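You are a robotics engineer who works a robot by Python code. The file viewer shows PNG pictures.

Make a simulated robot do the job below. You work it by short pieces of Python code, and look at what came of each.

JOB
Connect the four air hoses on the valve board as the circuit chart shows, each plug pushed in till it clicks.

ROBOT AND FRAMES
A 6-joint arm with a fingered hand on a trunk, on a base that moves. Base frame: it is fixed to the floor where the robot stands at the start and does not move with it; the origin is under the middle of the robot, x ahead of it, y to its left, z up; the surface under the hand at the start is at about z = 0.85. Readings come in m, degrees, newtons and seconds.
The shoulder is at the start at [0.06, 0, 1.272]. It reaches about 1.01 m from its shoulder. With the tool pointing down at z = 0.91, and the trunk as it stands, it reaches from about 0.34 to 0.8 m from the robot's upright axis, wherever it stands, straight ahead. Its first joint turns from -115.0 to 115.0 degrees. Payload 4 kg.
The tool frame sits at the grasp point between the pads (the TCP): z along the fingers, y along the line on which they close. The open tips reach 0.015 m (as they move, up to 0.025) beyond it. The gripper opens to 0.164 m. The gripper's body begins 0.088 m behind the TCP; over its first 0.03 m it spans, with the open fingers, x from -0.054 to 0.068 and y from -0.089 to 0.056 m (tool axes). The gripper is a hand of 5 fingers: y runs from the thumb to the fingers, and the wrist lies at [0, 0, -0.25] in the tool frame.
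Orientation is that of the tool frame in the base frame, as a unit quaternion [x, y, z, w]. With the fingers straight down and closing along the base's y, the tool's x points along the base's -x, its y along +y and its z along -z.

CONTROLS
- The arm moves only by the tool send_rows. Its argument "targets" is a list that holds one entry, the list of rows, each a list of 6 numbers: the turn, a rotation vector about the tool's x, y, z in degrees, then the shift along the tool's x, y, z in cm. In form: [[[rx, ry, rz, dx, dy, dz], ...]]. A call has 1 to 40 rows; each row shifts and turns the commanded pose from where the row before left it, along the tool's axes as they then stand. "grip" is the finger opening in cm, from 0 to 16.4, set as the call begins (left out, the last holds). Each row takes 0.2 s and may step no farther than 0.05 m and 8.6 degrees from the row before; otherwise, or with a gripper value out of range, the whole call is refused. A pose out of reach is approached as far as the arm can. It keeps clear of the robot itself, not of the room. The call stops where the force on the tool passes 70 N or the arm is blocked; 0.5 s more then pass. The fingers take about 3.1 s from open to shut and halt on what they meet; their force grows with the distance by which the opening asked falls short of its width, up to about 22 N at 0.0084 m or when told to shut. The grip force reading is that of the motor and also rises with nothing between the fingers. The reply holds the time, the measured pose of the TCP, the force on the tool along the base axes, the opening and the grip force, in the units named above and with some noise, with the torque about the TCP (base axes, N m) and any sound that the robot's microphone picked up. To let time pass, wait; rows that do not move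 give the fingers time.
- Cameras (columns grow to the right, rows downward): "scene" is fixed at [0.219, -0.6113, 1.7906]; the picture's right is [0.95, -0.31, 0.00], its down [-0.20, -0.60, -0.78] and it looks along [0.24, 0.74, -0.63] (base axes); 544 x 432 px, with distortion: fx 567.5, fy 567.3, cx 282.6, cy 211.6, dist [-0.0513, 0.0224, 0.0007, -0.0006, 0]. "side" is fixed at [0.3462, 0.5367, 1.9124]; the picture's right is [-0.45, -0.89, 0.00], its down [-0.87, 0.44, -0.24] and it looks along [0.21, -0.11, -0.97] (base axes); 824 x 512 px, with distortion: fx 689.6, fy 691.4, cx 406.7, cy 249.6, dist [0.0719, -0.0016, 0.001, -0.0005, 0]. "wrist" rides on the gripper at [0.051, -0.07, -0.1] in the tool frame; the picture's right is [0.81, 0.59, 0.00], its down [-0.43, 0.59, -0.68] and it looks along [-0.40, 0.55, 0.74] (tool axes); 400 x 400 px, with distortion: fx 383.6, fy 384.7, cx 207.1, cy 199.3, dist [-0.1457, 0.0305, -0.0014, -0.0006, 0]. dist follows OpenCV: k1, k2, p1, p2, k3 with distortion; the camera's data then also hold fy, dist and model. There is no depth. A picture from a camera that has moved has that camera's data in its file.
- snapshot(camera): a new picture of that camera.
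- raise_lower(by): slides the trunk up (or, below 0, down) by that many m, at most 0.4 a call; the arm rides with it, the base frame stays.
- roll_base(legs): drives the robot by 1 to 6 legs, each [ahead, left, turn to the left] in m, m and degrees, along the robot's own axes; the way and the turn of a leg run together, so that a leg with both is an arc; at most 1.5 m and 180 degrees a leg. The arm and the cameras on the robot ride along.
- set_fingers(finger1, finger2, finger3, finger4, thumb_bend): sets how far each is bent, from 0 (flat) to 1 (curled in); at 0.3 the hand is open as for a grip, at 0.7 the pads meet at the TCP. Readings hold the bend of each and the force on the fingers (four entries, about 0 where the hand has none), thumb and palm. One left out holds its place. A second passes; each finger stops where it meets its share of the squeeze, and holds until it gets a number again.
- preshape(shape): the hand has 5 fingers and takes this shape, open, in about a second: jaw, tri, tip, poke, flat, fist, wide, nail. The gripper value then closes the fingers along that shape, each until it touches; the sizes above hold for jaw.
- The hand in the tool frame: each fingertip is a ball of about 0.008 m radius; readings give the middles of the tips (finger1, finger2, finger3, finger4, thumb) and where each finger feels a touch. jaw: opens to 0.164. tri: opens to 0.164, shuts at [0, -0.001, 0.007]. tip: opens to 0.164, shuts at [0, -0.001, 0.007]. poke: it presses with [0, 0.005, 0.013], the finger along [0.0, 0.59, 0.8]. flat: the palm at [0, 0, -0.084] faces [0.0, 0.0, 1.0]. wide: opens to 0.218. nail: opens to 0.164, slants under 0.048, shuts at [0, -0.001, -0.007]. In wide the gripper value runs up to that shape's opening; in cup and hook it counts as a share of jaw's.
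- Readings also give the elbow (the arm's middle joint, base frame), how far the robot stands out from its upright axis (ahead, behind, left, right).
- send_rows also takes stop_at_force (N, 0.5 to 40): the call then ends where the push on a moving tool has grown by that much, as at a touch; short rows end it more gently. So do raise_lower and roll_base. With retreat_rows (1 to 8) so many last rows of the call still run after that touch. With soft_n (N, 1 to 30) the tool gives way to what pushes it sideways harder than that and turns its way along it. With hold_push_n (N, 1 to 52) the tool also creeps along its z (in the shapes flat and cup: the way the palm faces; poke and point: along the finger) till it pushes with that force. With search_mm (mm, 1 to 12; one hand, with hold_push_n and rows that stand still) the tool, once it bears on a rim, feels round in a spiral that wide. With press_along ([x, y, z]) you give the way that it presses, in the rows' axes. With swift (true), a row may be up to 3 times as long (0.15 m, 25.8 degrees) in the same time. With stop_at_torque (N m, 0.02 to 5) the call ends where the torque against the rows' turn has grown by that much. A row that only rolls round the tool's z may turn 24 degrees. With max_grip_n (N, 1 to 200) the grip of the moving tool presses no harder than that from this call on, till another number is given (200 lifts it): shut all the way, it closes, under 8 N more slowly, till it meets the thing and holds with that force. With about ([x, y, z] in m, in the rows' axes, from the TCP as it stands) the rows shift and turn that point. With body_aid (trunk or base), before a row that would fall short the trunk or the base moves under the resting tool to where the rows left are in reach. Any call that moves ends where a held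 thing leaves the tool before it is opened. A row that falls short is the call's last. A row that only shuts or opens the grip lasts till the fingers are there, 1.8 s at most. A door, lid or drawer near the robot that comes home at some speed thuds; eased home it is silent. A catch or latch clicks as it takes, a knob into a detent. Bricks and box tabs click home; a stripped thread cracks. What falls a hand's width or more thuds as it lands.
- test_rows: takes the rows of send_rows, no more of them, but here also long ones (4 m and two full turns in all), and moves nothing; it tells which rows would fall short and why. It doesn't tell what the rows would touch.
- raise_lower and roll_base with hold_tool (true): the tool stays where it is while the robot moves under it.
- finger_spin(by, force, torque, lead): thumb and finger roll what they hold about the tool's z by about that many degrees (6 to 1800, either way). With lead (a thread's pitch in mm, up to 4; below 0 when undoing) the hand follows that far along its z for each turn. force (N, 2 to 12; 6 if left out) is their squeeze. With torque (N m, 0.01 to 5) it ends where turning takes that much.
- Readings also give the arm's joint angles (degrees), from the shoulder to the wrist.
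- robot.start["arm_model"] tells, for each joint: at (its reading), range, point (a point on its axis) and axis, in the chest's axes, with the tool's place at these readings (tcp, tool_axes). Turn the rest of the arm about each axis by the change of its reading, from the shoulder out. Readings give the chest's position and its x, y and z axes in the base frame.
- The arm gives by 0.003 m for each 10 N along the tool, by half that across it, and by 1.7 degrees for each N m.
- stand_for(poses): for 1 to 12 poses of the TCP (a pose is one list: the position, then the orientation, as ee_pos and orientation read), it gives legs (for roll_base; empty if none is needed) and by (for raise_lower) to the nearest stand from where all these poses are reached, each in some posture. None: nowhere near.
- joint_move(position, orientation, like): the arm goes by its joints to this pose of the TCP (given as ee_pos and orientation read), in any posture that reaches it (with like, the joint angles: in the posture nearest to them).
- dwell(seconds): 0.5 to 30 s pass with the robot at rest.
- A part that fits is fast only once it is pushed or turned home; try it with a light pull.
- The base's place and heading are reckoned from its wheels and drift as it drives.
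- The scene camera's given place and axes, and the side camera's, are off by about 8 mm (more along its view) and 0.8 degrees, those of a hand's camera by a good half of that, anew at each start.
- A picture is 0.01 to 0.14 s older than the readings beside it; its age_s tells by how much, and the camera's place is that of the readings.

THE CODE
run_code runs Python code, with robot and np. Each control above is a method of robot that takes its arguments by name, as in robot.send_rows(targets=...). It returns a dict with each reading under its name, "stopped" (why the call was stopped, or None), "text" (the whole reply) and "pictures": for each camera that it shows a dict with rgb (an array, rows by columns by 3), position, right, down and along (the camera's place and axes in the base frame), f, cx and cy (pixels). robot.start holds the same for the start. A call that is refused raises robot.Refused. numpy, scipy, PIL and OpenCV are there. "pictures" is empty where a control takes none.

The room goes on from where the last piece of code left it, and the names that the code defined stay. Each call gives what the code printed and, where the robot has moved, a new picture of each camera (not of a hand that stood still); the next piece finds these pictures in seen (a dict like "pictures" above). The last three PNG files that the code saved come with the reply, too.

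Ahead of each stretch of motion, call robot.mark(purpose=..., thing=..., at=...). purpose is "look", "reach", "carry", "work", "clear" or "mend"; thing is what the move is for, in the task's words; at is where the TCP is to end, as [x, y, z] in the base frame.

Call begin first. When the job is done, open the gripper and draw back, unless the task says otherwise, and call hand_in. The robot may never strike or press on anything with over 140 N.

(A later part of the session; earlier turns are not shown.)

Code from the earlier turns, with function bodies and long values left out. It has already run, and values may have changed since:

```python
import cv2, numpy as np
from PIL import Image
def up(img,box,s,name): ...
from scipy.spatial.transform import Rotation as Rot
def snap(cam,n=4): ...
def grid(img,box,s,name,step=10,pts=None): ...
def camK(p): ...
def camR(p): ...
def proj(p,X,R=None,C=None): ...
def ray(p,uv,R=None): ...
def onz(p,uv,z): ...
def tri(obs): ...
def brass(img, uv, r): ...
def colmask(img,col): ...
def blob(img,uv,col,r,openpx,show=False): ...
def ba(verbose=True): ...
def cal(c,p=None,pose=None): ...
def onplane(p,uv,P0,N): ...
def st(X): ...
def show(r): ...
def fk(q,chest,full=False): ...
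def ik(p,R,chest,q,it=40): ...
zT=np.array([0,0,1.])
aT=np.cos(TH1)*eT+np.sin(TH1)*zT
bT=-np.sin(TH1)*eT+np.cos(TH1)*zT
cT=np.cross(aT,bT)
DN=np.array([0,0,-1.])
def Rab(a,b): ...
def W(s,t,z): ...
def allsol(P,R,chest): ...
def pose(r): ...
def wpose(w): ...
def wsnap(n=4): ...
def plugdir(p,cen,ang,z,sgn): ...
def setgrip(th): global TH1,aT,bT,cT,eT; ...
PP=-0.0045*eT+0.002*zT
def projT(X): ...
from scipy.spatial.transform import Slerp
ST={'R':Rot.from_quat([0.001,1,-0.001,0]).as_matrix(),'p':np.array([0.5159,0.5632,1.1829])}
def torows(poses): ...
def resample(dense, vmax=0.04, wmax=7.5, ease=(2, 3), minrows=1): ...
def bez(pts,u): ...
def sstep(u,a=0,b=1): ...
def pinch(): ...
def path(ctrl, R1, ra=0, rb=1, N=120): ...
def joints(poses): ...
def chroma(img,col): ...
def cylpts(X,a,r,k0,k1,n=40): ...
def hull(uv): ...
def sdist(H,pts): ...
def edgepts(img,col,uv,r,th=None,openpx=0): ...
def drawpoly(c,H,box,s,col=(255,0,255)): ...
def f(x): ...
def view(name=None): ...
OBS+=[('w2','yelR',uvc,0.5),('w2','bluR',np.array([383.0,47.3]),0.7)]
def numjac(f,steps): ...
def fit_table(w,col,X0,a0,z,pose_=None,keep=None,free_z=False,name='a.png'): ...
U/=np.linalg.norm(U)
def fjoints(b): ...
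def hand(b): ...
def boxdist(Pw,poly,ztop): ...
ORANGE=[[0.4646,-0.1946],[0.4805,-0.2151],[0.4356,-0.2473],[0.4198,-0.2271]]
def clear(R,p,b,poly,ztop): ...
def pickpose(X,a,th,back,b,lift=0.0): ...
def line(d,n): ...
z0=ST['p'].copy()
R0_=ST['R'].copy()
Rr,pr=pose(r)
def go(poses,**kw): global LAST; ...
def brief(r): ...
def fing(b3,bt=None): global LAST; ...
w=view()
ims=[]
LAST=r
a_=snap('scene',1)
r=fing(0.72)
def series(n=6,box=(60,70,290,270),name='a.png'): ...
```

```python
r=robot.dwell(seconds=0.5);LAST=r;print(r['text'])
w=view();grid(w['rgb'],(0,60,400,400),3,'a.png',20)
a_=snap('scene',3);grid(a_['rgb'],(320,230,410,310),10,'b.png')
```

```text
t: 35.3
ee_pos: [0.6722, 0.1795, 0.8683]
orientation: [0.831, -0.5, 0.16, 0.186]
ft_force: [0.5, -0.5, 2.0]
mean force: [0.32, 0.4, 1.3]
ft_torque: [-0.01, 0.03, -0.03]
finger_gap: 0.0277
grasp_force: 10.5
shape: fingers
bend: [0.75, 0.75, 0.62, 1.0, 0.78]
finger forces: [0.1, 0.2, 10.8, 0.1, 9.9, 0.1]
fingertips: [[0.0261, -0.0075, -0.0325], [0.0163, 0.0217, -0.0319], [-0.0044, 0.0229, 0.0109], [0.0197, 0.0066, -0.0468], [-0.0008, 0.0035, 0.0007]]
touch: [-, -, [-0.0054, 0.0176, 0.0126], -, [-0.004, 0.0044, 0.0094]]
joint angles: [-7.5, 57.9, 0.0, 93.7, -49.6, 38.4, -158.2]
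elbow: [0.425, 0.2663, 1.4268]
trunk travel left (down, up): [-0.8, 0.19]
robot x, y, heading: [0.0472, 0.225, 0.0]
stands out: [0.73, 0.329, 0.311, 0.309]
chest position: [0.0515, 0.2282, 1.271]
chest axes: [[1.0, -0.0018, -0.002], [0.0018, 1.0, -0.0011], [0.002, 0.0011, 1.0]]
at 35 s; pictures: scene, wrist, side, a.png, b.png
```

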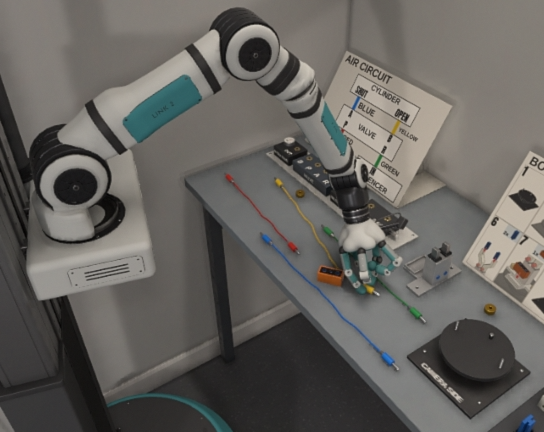

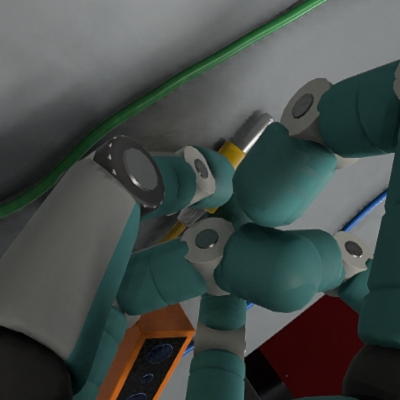

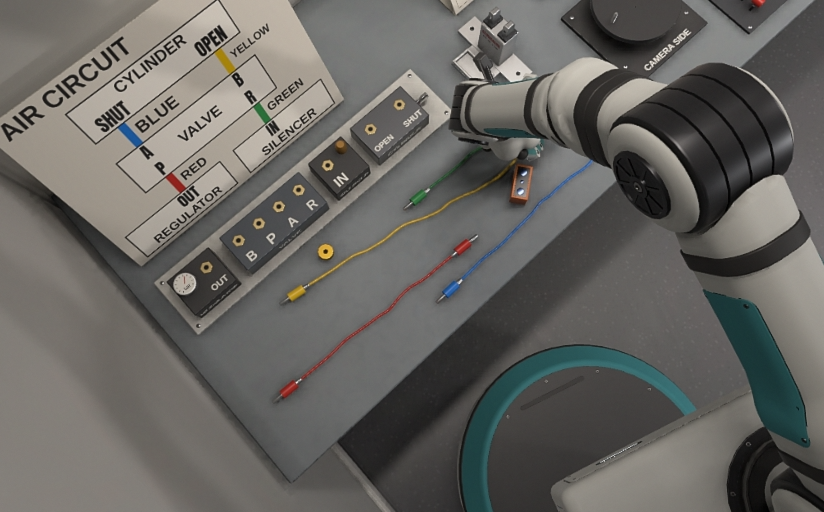

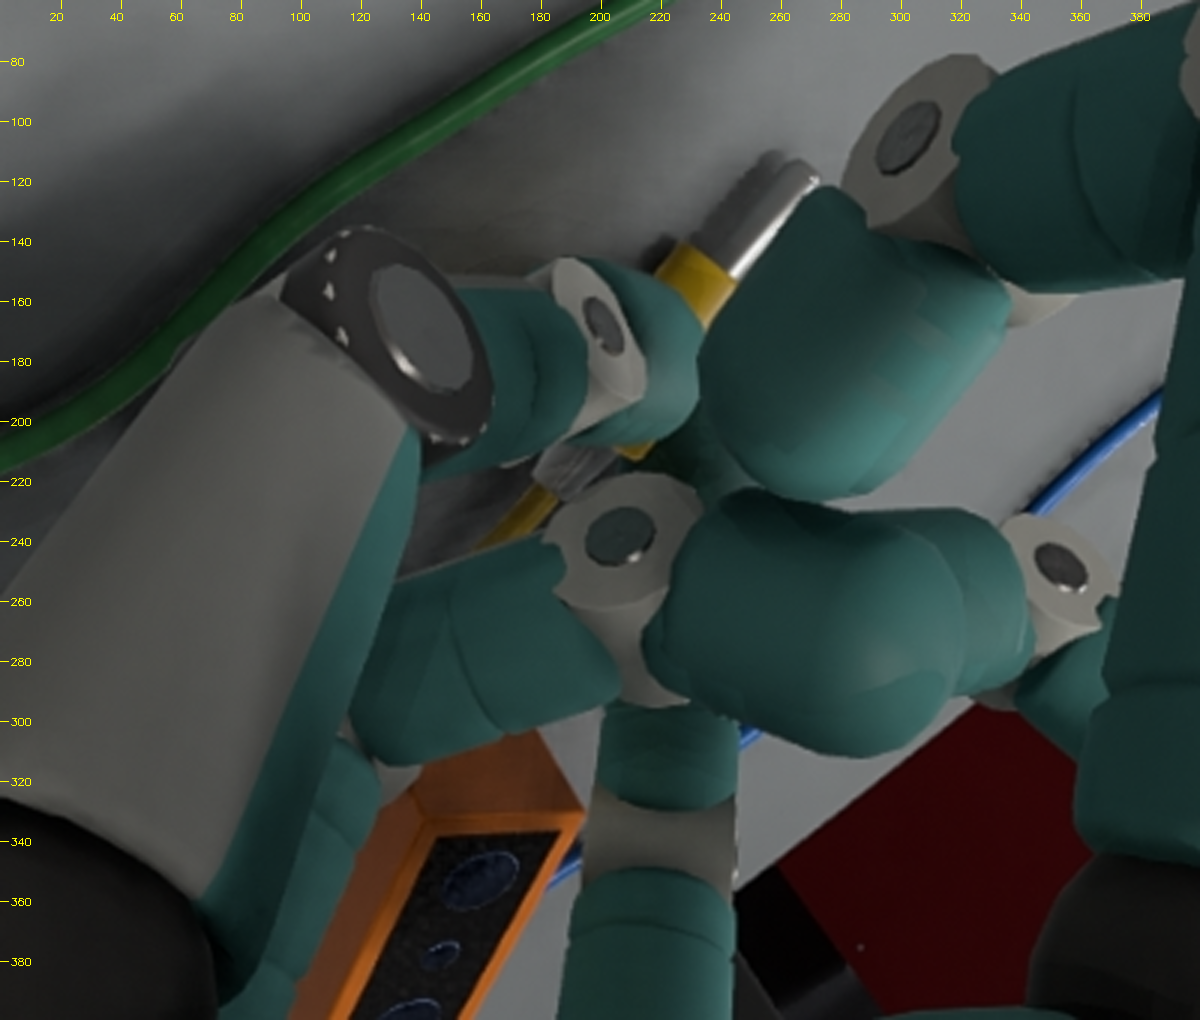

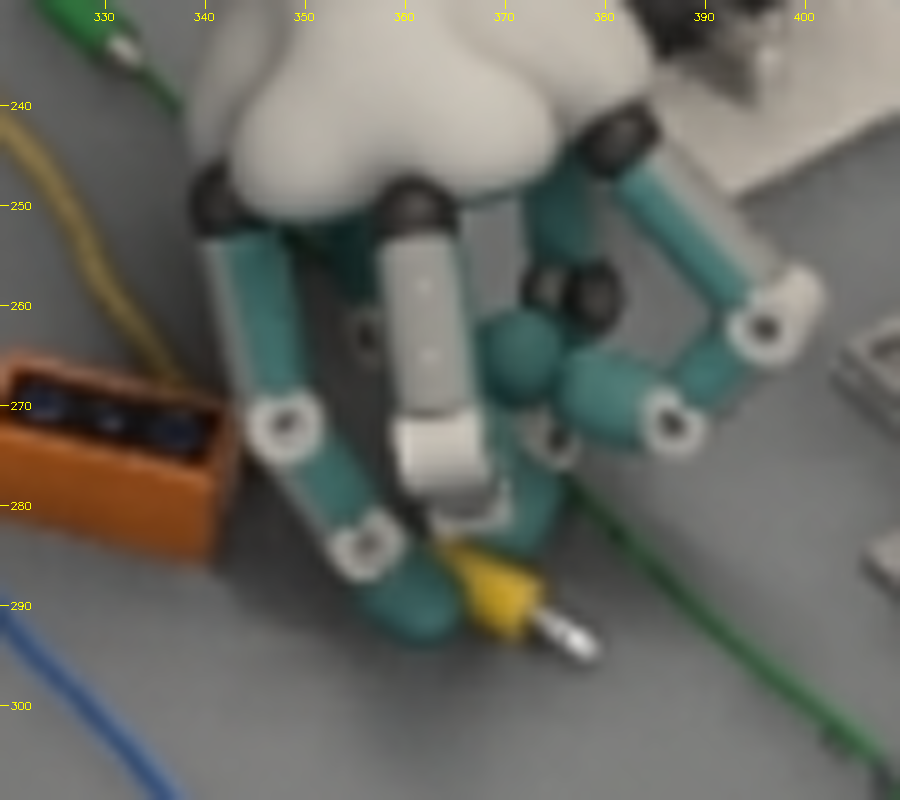

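```python
ZT=0.850
OBS+=[]
Rt,pt=w['est'];c=cal('wrist',w,(Rt,pt));sc=cal('scene')
tipX,e=tri([(c,(269.0,116.5)),(sc,(378.7,295.0))]);print('nose tip',tipX,np.round(e,1),Rt.T@(tipX-pt))
shX,e=tri([(c,(234.5,151.5)),(sc,(372.0,290.0))]);print('shoulder',shX,np.round(e,1),Rt.T@(shX-pt))
print('on z',onz(c,[(269,116.5),(234.5,151.5),(183,222)],0.8565),onz(sc,[(378.7,295),(372,290)],0.8565))
A,B=onz(c,[(269,116.5),(183,222)],0.857);v=(A-B)/np.linalg.norm(A-B);print(np.linalg.norm(A-B),np.degrees(np.arctan2(v[1],v[0])),Rt.T@v)
print(pt+np.array(LAST['fingertips'])[[2,4]]@Rt.T,pt+np.array([LAST['touch'][2],LAST['touch'][4]])@Rt.T)
```

```text
nose tip [0.6802 0.1487 0.8566] [[-0.6  1.4]
 [ 0.2  0.1]] [0.0241 0.0054 0.025 ]
shoulder [0.672  0.1657 0.8579] [[-1.   2.4]
 [ 0.4  0.2]] [0.0078 0.0056 0.0153]
on z [[0.6806 0.1484 0.8565]
 [0.6719 0.1645 0.8565]
 [0.6507 0.1904 0.8565]] [[0.6798 0.1491 0.8565]
 [0.672  0.1676 0.8565]]
0.051276700438955936 -54.60309187282695 [ 0.8901 -0.1647  0.425 ]
[[0.6507 0.1698 0.8588]
 [0.6688 0.1801 0.8666]] [[0.6551 0.1721 0.8561]
 [0.6672 0.1782 0.8576]]
at 35 s; pictures: none, as the robot has not moved
```

```python
def Rz(d): return Rot.from_euler('z',d,degrees=True).as_matrix()
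v=np.array([np.cos(np.radians(-54.6)),np.sin(np.radians(-54.6)),0]);Xc=np.array([0.6804,0.1486,0.8565])-0.028*v;print(st(Xc))
Xn=W(0.548,-0.167,0.8565);dy=np.degrees(np.arctan2(U[1],U[0]))-3+54.6
R0c,p0c=ST['R'].copy(),ST['p'].copy();dense=[]
for u in np.linspace(0,1,40):
    Q=Rz(dy*u);dense.append((Q@R0c,Xc+(Xn-Xc)*u+Q@(p0c-Xc)+[0,0,0.004*np.sin(np.pi*u)**0.5*(u<1)+0.001*u]))
ps=resample(dense,vmax=0.008,wmax=5,ease=(1,1));print(dy,len(ps),[clear(R,p,0.65,ORANGE,0.8785)['f3'] for R,p in ps])
robot.mark(purpose='mend',thing='yellow hose plug',at=[float(x) for x in ps[-1][1]])
r=go(ps,max_grip_n=7)
series(4)
```

```text
[[ 0.5265 -0.1743]]
-22.053907250672346 6 [6.9, 11.3, 15.2, 19.1, 23.3, 24.8]
{'t': 37.0, 'ee_pos': [0.6895, 0.1592, 0.8718], 'ft_force': [0.1, 3.7, 6.2], 'ft_torque': [0.03, 0.1, -0.03], 'grasp_force': 7.2, 'finger forces': [0.0, 0.0, 7.2, 0.1, 6.9, 0.1], 'joint angles': [-4.6, 63.5, 0.0, 80.0, -35.4, 51.1, -154.7]}
  bend [0.75, 0.75, 0.67, 1.0, 0.73] tips [-0.0008, 0.0157, 0.0082] [0.0002, -0.0017, 0.0026] [('touch', [None, None, [-0.0046, 0.0127, 0.0117], None, [-0.0043, 0.0001, 0.011]])]
read-cmd mm [ 0.8 -0.7  4.4] deg [-0.24 -0.08 -0.18]
frame diffs [8.7, 19.4, 1.7]
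at 37 s; pictures: scene, wrist, side, a.png
```

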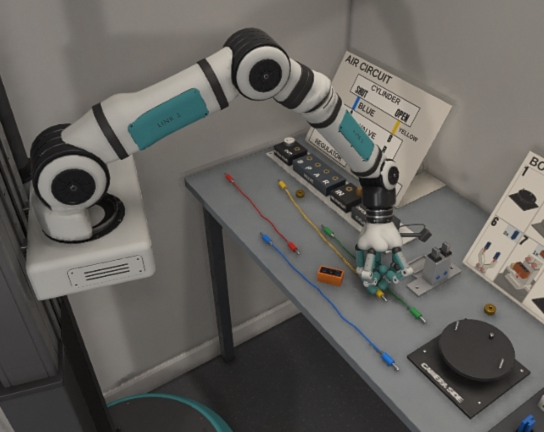

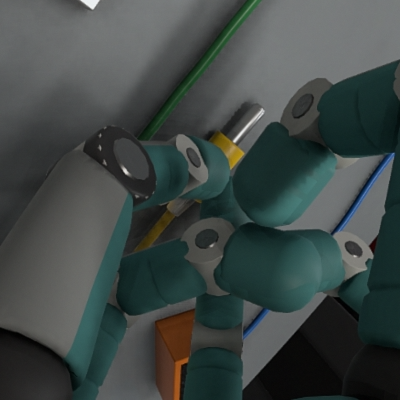

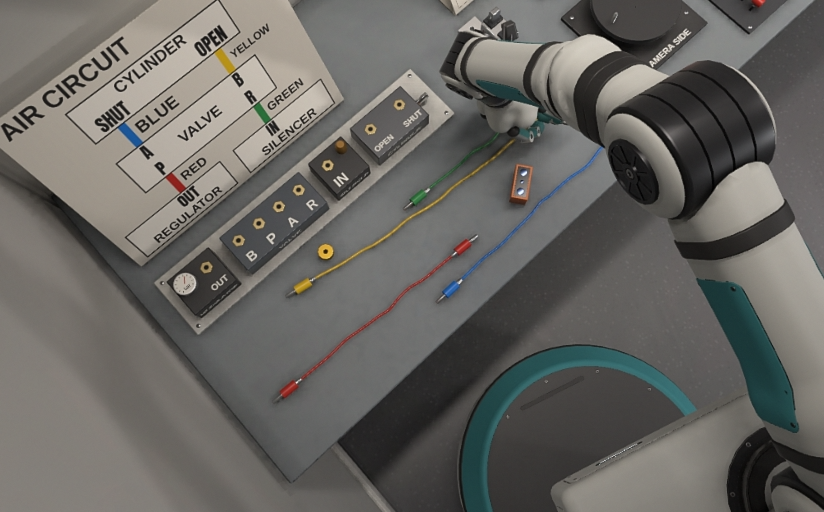

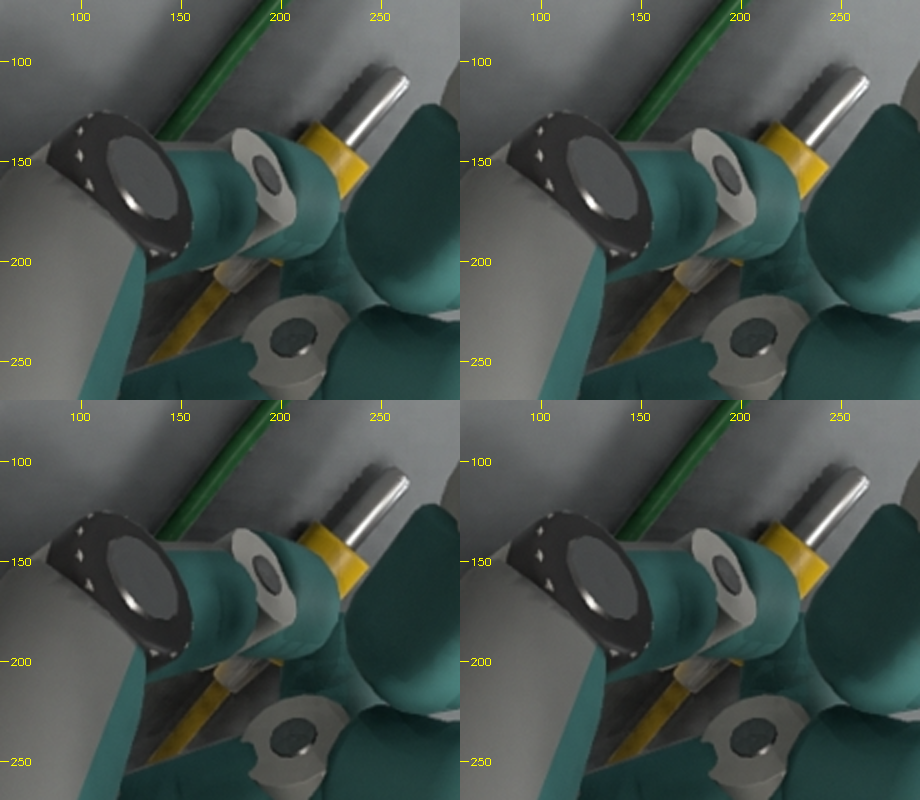

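```python
robot.mark(purpose='mend',thing='yellow hose plug',at=[float(x) for x in ST['p']])
r=fing(0.625,0.675)
series(4)
w=view();grid(w['rgb'],(100,70,300,270),5,'b.png')
```

```text
{'t': 38.3, 'ee_pos': [0.6885, 0.1584, 0.8694], 'ft_force': [0.4, 0.2, 0.5], 'mean force': [-0.13, 0.6, 1.39], 'ft_torque': [0.0, 0.0, -0.03], 'grasp_force': 0.0, 'finger forces': [0.0, 0.0, 0.0, 0.0, 0.1, 0.0], 'joint angles': [-4.5, 63.5, 0.0, 80.3, -35.8, 50.8, -154.5]}
  bend [0.75, 0.75, 0.64, 1.0, 0.68] tips [-0.0081, 0.0191, 0.0072] [-0.0003, -0.0114, 0.0037] []
frame diffs [5.6, 9.5, 8.5]
at 38 s; pictures: scene, wrist, side, a.png, b.png
```

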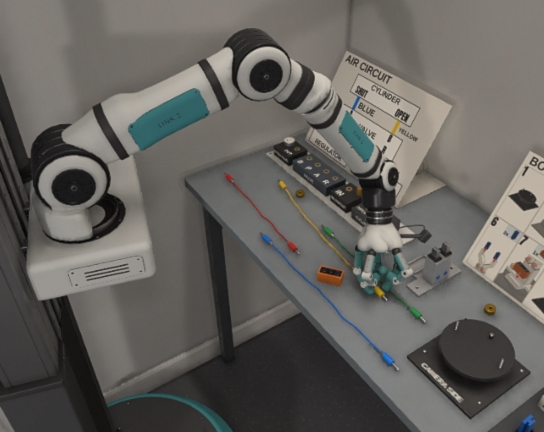

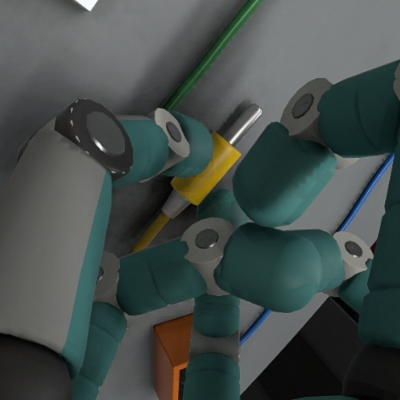

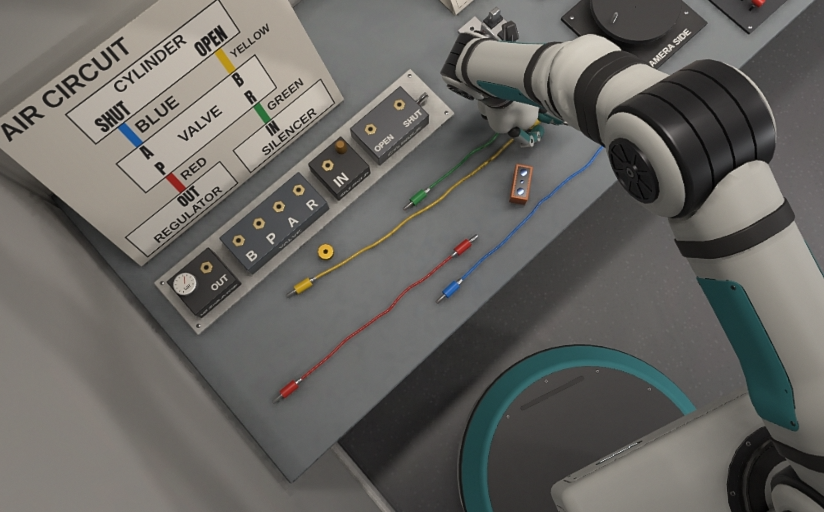

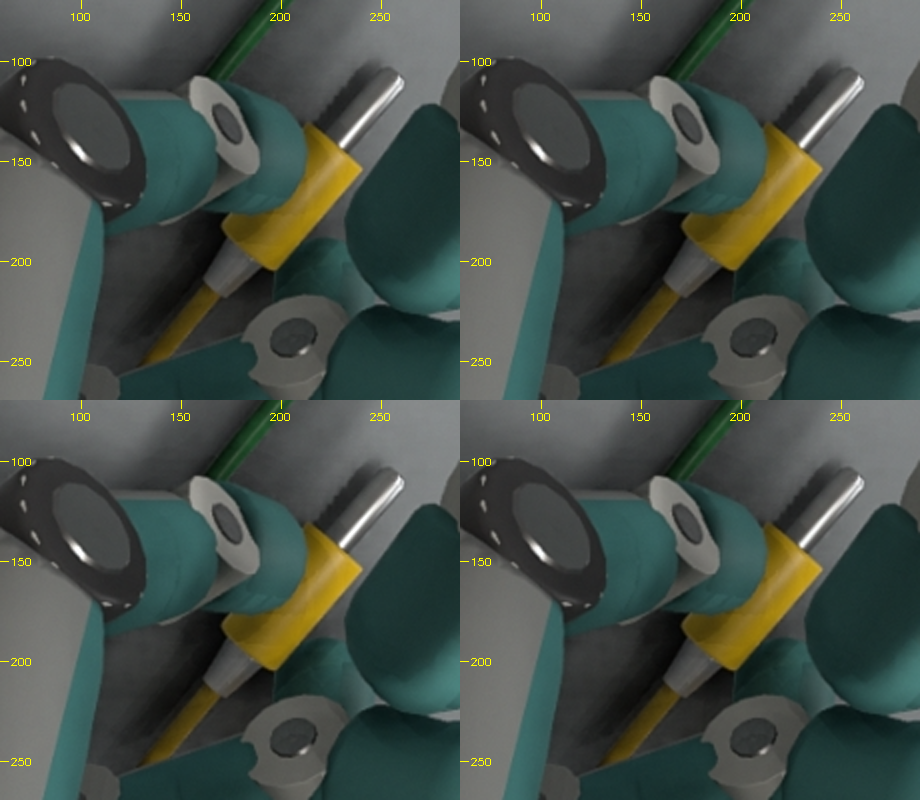

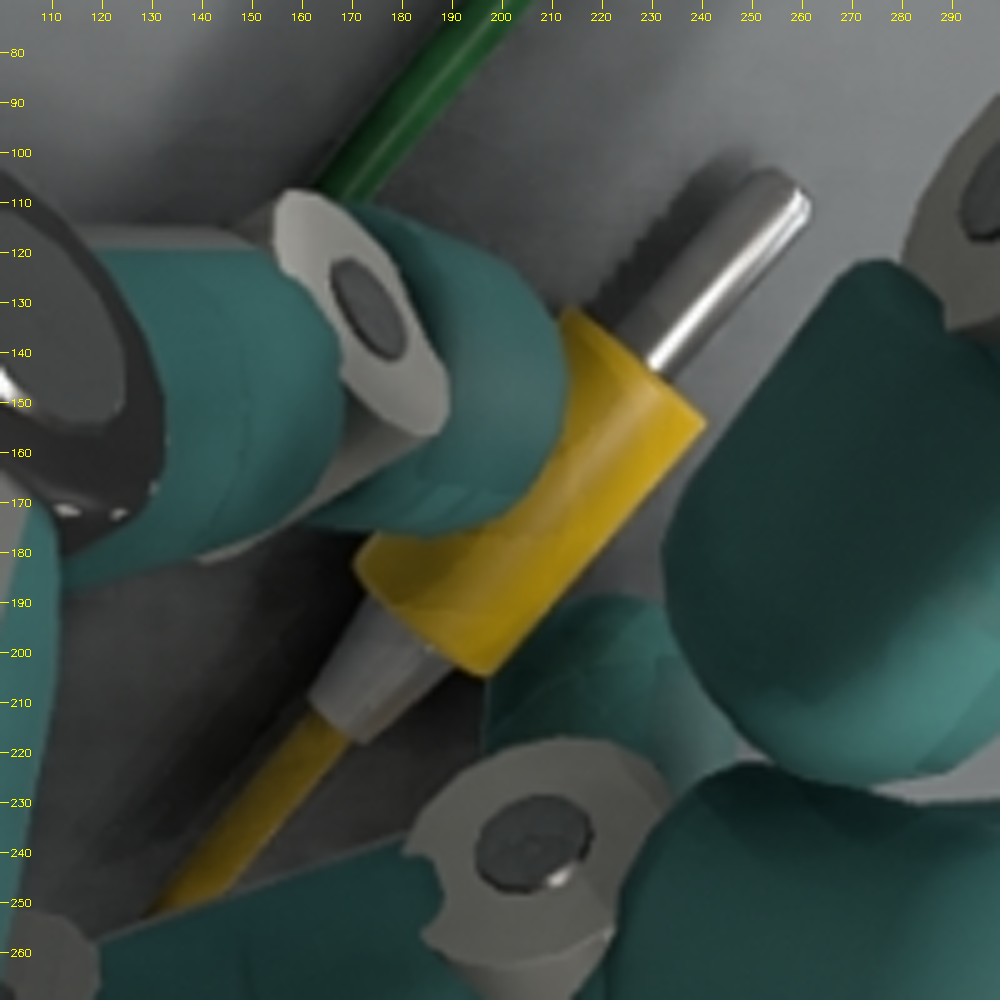

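```python
ZP=0.8565
PX,PA=fit_table(w,'yellow',Xn,Rz(-3)@U,ZP,pose_=w['est'],name='a.png');print(st(PX))
def gripframe(T,F,th):
    global aT,bT,cT,PP
    c=(F-T)/np.linalg.norm(F-T);z=zT-c*(c@zT);z/=np.linalg.norm(z);e=np.cross(c,z)
    t=np.radians(th);aT=np.cos(t)*e+np.sin(t)*z;bT=-np.sin(t)*e+np.cos(t)*z;cT=np.cross(aT,bT);PP=(T+F)/2
Tc,Fc=np.array([0,-0.0075,0.0035]),np.array([-0.0105,0.0152,0.0062])
gripframe(Tc,Fc,47);print(aT,bT,PP)
R_=Rab(PA,DN);tgt=PX-0.003*PA;tgt[2]=ZT+0.010+0.0015+0.004
ps=resample(path([(pinch()+tgt)/2+[0,0,0.010],tgt],R_),ease=(1,1));print(len(ps),[clear(R,p,0.625,ORANGE,0.8785)['f3'] for R,p in ps])
print([((p+R@np.array([[0,-0.0114,0.0037],[-0.0135,0.0186,0.0063]]).T.T[k])[2]-ZT).round(4) for R,p in ps for k in(0,1)])
print([np.round(np.c_[(p+np.array([[0,-0.0114,0.0037],[-0.0135,0.0186,0.0063]])@R.T-PX)@np.cross([0,0,1],PA)].ravel(),4).tolist() for R,p in ps])
robot.mark(purpose='reach',thing='yellow hose plug',at=[float(x) for x in ps[-1][1]])
r=go(ps)
w=view();fit_table(w,'yellow',PX,PA,ZP,name='b.png');fit_table(w,'yellow',PX,PA,ZP,free_z=True,name=None)
```

```text
fit [0.6838 0.1561 0.8565] head -78.4 res 0.94 102
[[ 0.5468 -0.1597]]
[0.6519 0.2151 0.7271] [-0.6331 -0.3735  0.6781] [-0.0053  0.0039  0.0049]
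6 [23.6, 24.0, 24.0, 23.6, 22.6, 22.1]
[np.float64(0.0145), np.float64(0.0108), np.float64(0.0174), np.float64(0.0143), np.float64(0.0185), np.float64(0.0163), np.float64(0.0179), np.float64(0.0168), np.float64(0.0157), np.float64(0.0159), np.float64(0.0139), np.float64(0.0148)]
[[0.0162, -0.0137], [0.0164, -0.0147], [0.0165, -0.0155], [0.0164, -0.0162], [0.0162, -0.0167], [0.0161, -0.0169]]
{'t': 40.0, 'ee_pos': [0.6893, 0.1595, 0.872], 'ft_force': [-0.7, 0.1, 0.5], 'ft_torque': [-0.02, -0.04, 0.0], 'grasp_force': 0.0, 'finger forces': [0.0, 0.1, 0.0, 0.0, 0.0, 0.0], 'joint angles': [-11.7, 67.4, 0.0, 82.1, -59.0, 58.1, -157.1]}
  bend [0.75, 0.75, 0.62, 1.0, 0.68] tips [-0.0141, 0.0205, 0.0061] [-0.0001, -0.0096, 0.0026] []
read-cmd mm [ 0.2 -1.7  1.3] deg [-0.13  0.37  0.13]
fit [0.684  0.1572 0.8565] head -78.0 res 0.75 81
fit [0.6825 0.1558 0.855 ] head -77.9 res 0.76 81
at 40 s; pictures: scene, wrist, side, a.png, b.png
```

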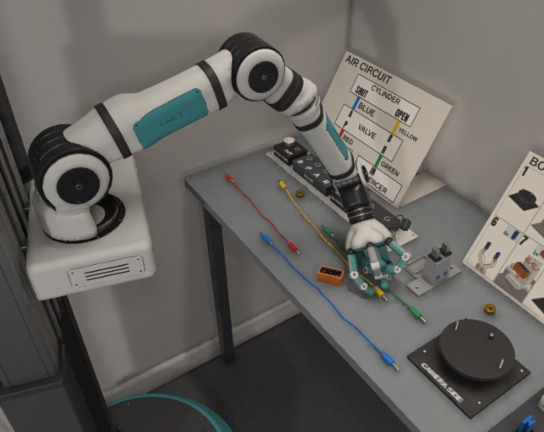

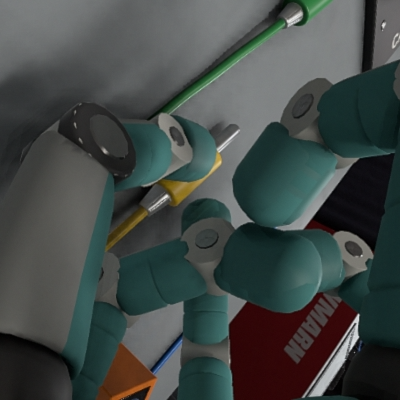

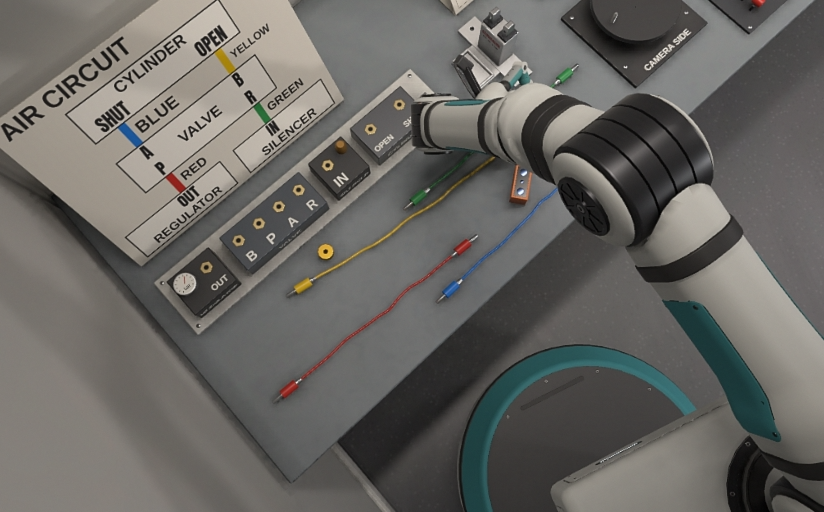

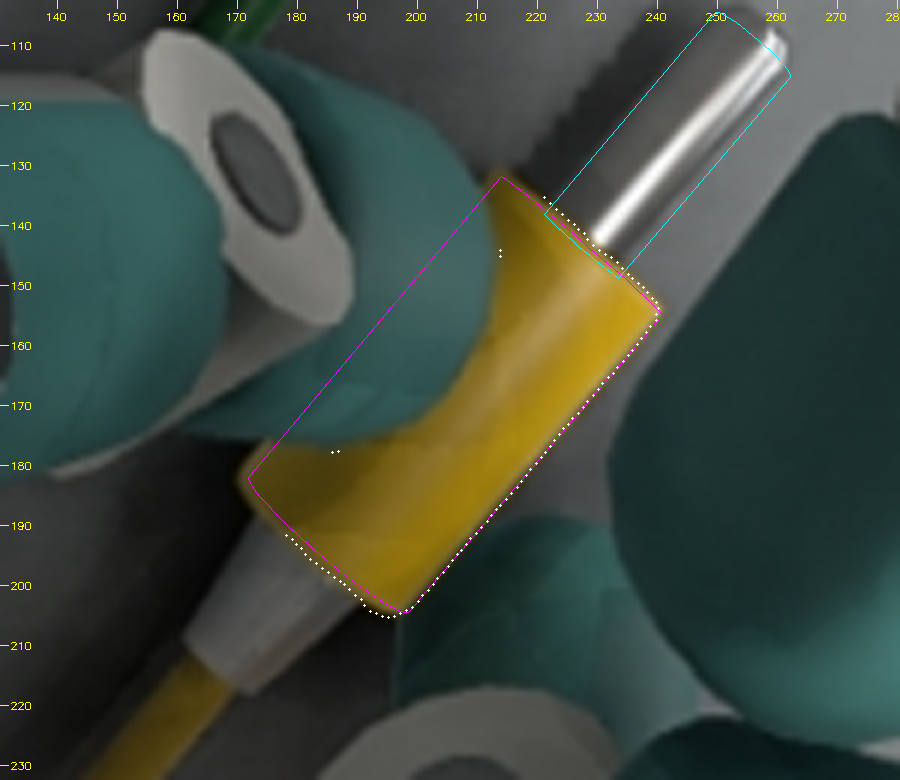

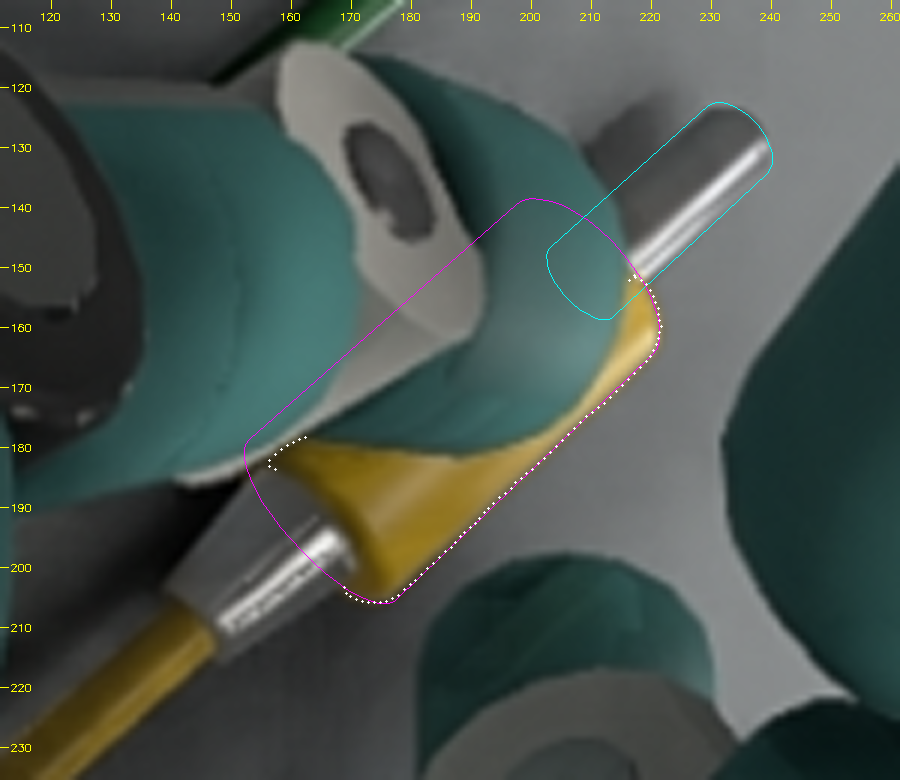

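```python
def touchdown(depth=0.007,f=1.5,back=0.0006,step=0.0014):
    global LAST
    n=int(np.ceil(depth/step));R0c,p0c=ST['R'].copy(),ST['p'].copy();pb=pose(LAST)[1]
    ps=line([0,0,-depth],n);ps.append((R0c,ps[-1][1]+[0,0,back]))
    r=robot.send_rows(targets=[torows(ps)],stop_at_force=f,retreat_rows=1);LAST=r;p=pose(r)[1]
    if r['stopped']: ST['p']=p0c+[0,0,(p-pb)[2]]
    else: ST['p']=ps[-1][1]
    brief(r);print('sank mm',((ST['p']-p0c)*1e3).round(1),'pinch',pinch());return r
robot.mark(purpose='reach',thing='yellow hose plug',at=[float(x) for x in ST['p']-[0,0,0.004]])
r=touchdown()
w=view();A=grid(w['rgb'],(100,70,300,270),3,None,20)
r=fing(0.705,0.72)
series(4)
w=view();B=grid(w['rgb'],(100,70,300,270),3,None,20);Image.fromarray(np.hstack([A,B])).save('b.png')
```

```text
{'t': 41.3, 'ee_pos': [0.6891, 0.1594, 0.8653], 'ft_force': [-0.2, -0.4, -0.2], 'ft_torque': [0.0, 0.05, 0.0], 'grasp_force': 0.2, 'finger forces': [0.0, 0.1, 0.1, 0.1, 0.0, 0.0], 'joint angles': [-11.6, 68.4, 0.0, 81.2, -59.1, 58.0, -156.9]}
  bend [0.75, 0.75, 0.62, 1.0, 0.68] tips [-0.0141, 0.0205, 0.0061] [-0.0001, -0.0096, 0.0026] []
sank mm [ 0.   0.  -6.4] pinch [0.6832 0.159  0.8591]
{'t': 42.6, 'ee_pos': [0.6892, 0.1596, 0.8658], 'ft_force': [0.6, 0.0, 1.6], 'mean force': [0.01, 0.32, 0.51], 'ft_torque': [-0.02, 0.04, 0.0], 'grasp_force': 4.2, 'finger forces': [0.1, 0.1, 4.9, 0.0, 3.5, 0.0], 'joint angles': [-11.6, 68.3, 0.0, 81.2, -59.0, 58.0, -157.0]}
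  bend [0.75, 0.75, 0.61, 1.0, 0.75] tips [-0.0139, 0.0213, 0.0096] [0.0002, 0.0005, 0.0009] [('touch', [None, None, [-0.013, 0.0167, 0.0097], None, [-0.0036, 0.0031, 0.0066]])]
frame diffs [15.3, 8.8, 10.8]
at 43 s; pictures: scene, wrist, side, a.png, b.png
```

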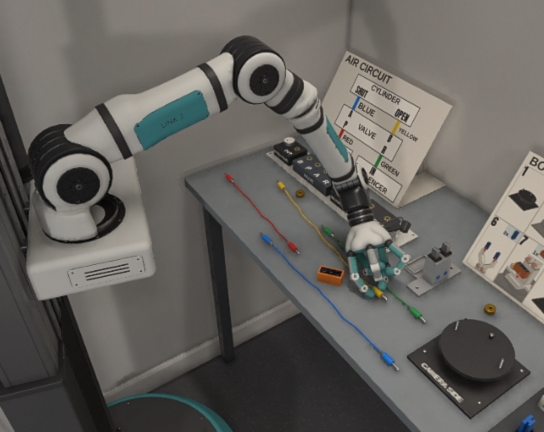

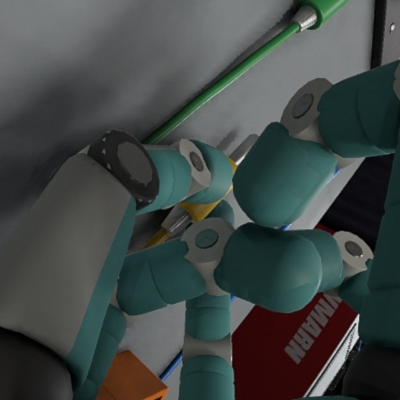

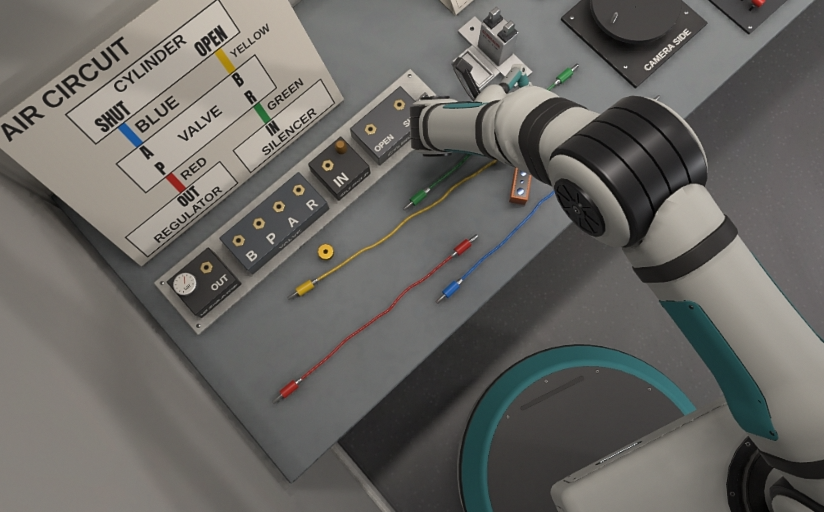

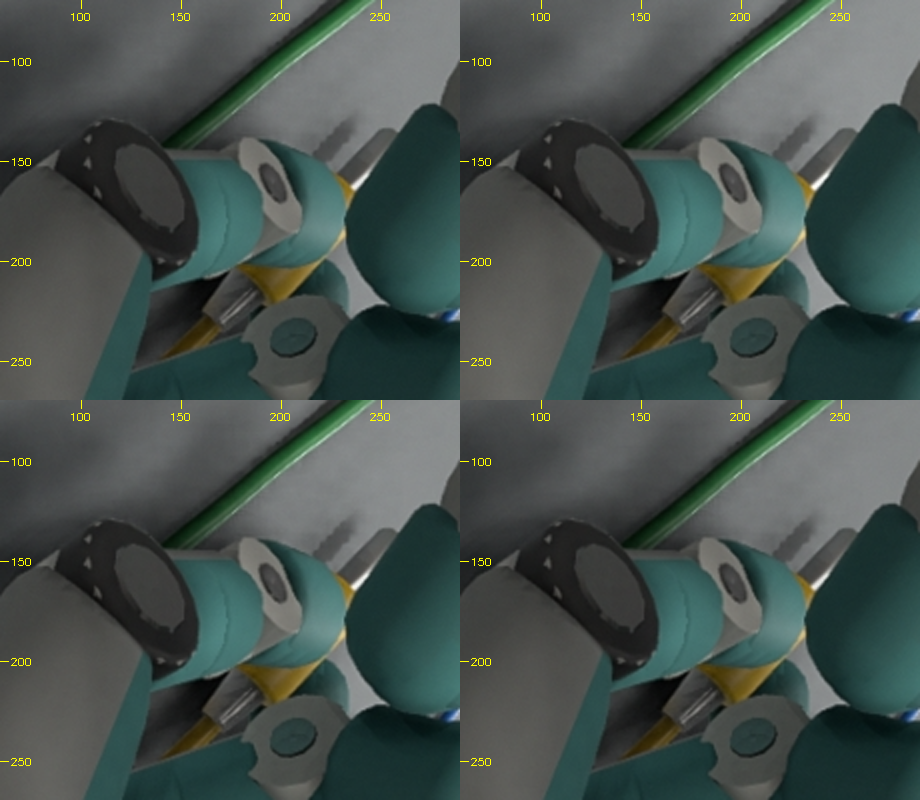

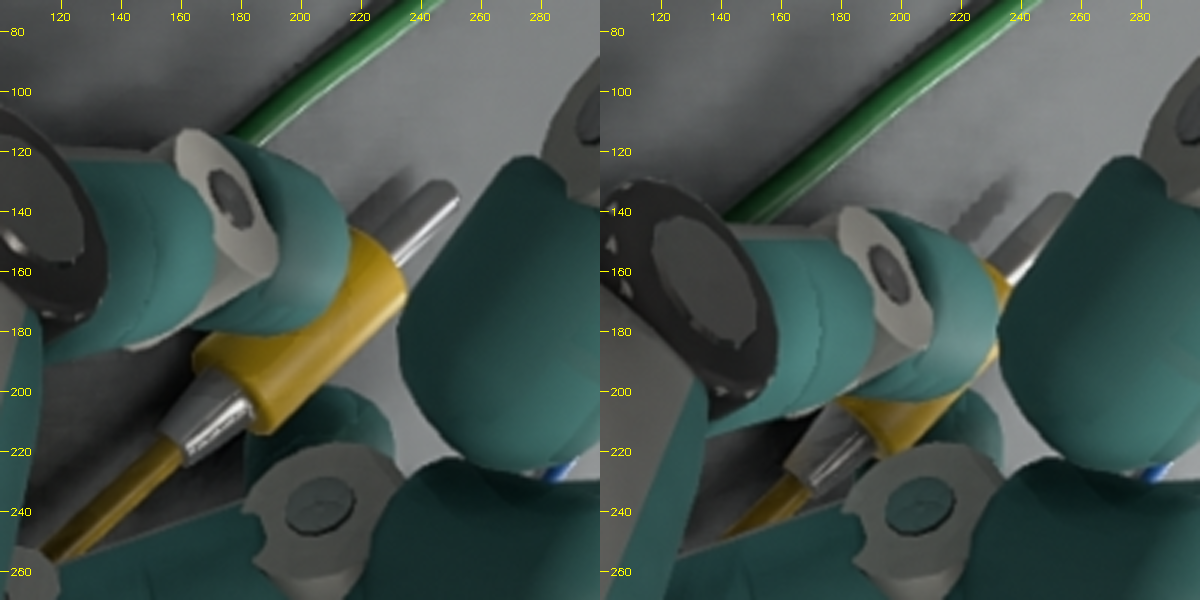

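```python
PB=B.copy()
ps=resample(path([pinch()+[0,0,0.04]],ST['R']),vmax=0.012,ease=(2,1));print(len(ps))
robot.mark(purpose='carry',thing='yellow hose plug',at=[float(x) for x in ps[-1][1]])
r=go(ps)
series(4)
w=view();B=grid(w['rgb'],(100,70,300,270),3,None,20);Image.fromarray(np.hstack([PB,B])).save('b.png')
a_=snap('scene',3);grid(a_['rgb'],(330,220,420,310),10,'c.png')
```

```text
5
{'t': 44.2, 'ee_pos': [0.6888, 0.1616, 0.9053], 'ft_force': [0.1, 0.9, -1.1], 'ft_torque': [-0.02, -0.03, 0.01], 'grasp_force': 1.2, 'finger forces': [0.1, 0.0, 1.6, 0.0, 1.5, 0.0], 'joint angles': [-11.7, 62.9, 0.0, 85.0, -58.1, 58.9, -158.7]}
  bend [0.75, 0.75, 0.61, 1.0, 0.73] tips [-0.0146, 0.0199, 0.0094] [0.0001, -0.001, 0.0002] [('touch', [None, None, [-0.0123, 0.014, 0.0072], None, [-0.0051, 0.0017, 0.0075]])]
read-cmd mm [-0.3  0.4  1. ] deg [-0.04  0.32  0.15]
frame diffs [2.9, 33.1, 7.5]
at 44 s; pictures: scene, wrist, side, a.png, b.png, c.png
```

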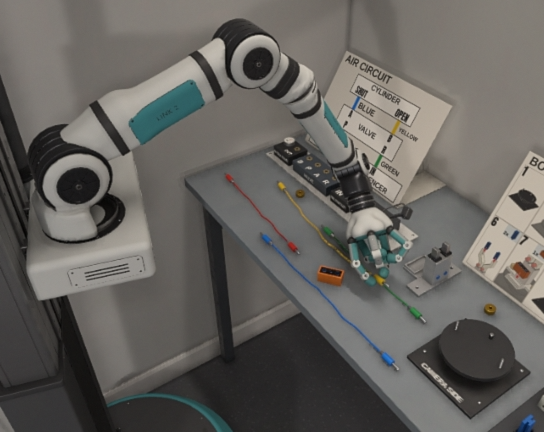

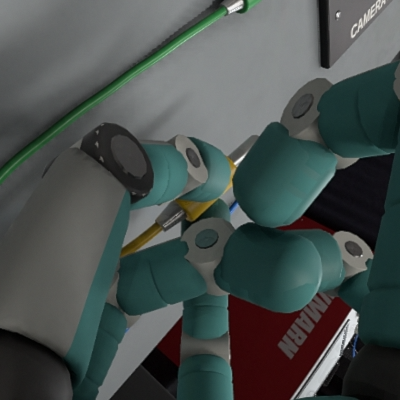

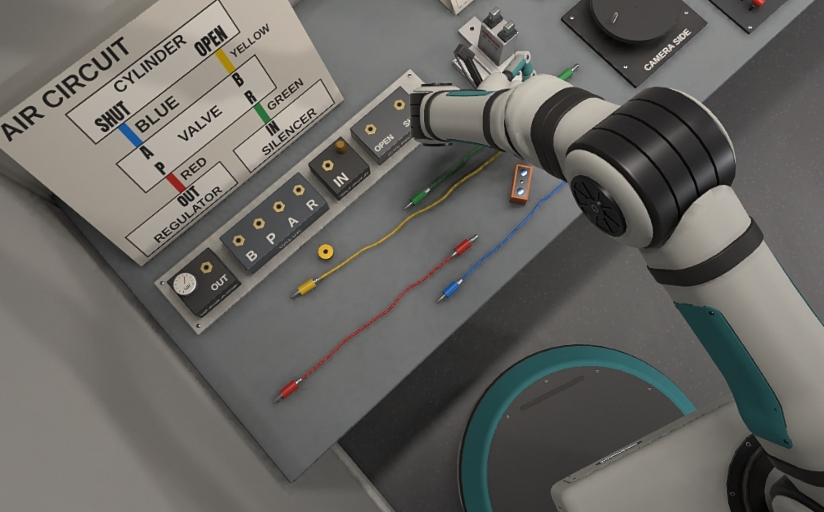

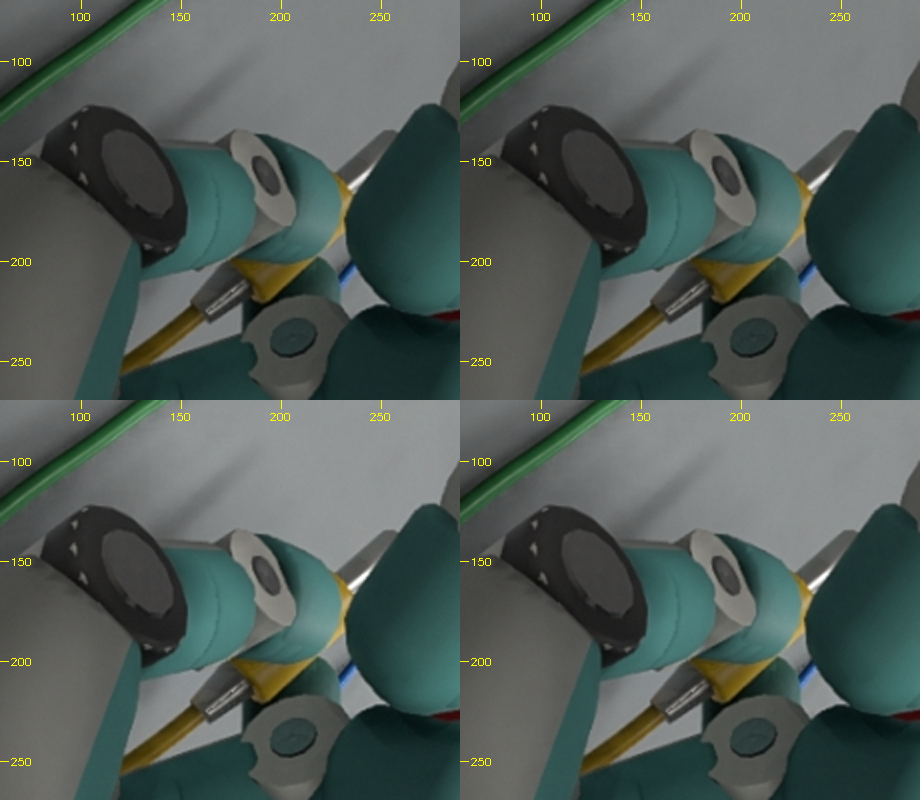

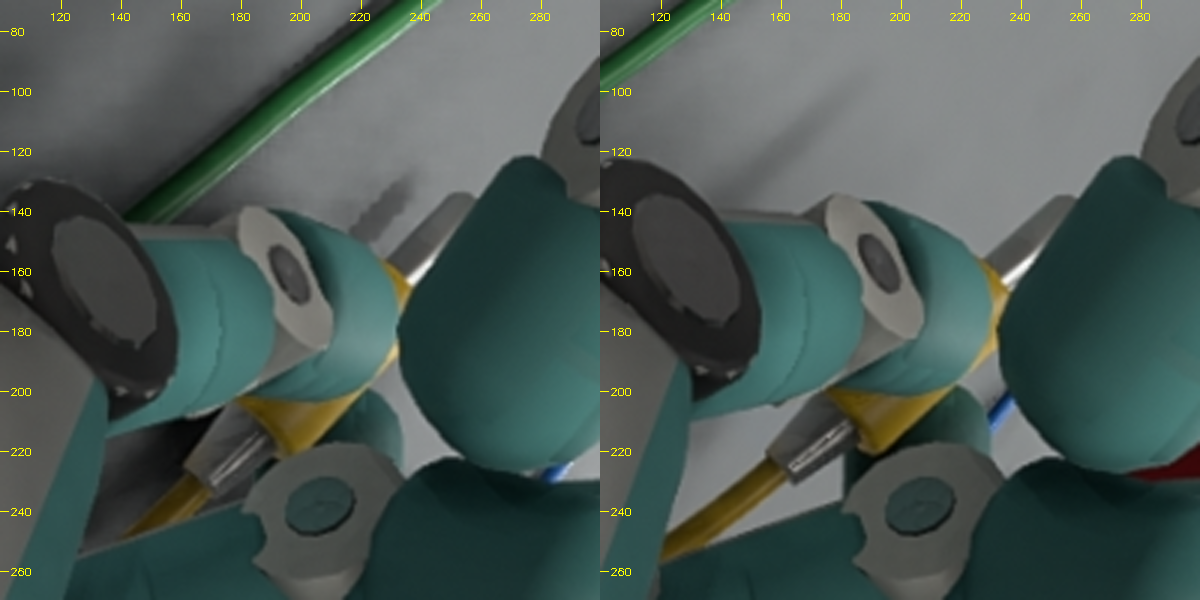

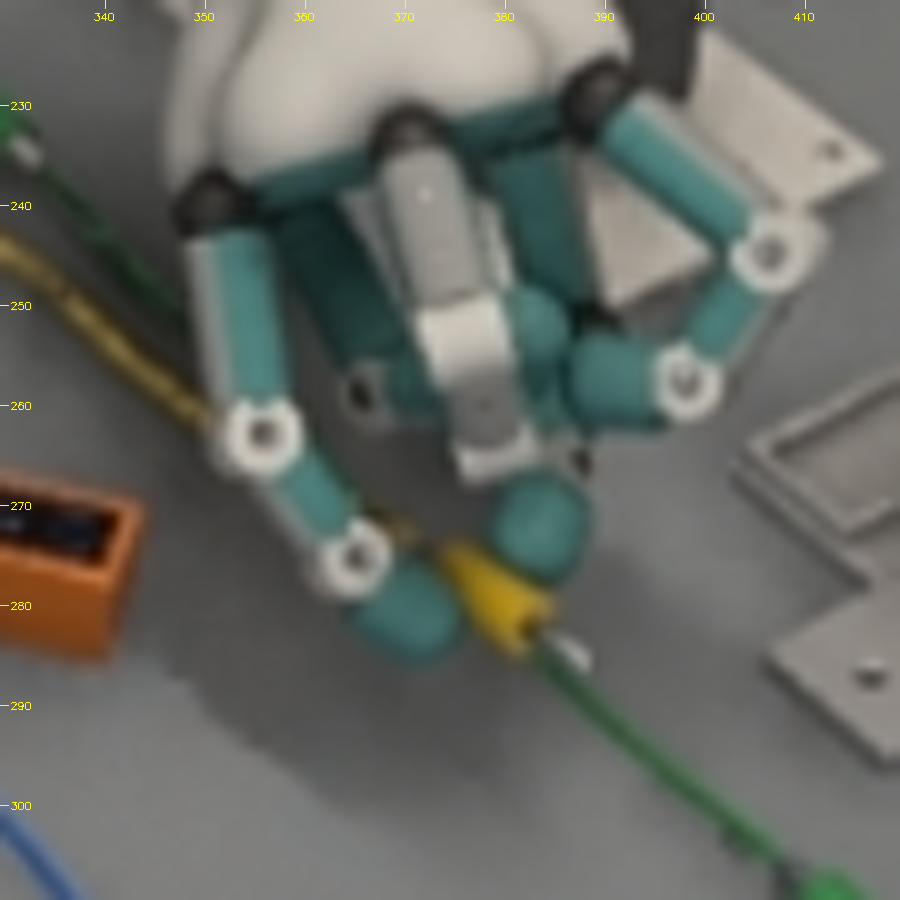

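```python
r=go([(ST['R'],ST['p'])]*5,max_grip_n=22)
series(4)
```

```text
{'t': 45.3, 'ee_pos': [0.6892, 0.1616, 0.9056], 'ft_force': [-0.3, -0.1, -0.8], 'mean force': [-0.08, 0.11, 0.11], 'ft_torque': [-0.03, 0.01, 0.0], 'grasp_force': 1.6, 'finger forces': [0.0, 0.0, 1.3, 0.0, 1.3, 0.0], 'joint angles': [-11.7, 62.9, 0.0, 84.8, -58.0, 59.0, -158.7]}
  bend [0.75, 0.75, 0.61, 1.0, 0.72] tips [-0.0149, 0.0193, 0.0104] [-0.0007, -0.0017, 0.0014] [('touch', [None, None, [-0.0121, 0.0126, 0.009], None, [-0.0052, 0.0013, 0.0087]])]
read-cmd mm [0.1 0.4 1.3] deg [-0.22  0.25  0.12]
frame diffs [7.0, 8.6, 6.8]
at 45 s; pictures: scene, wrist, side, a.png
```

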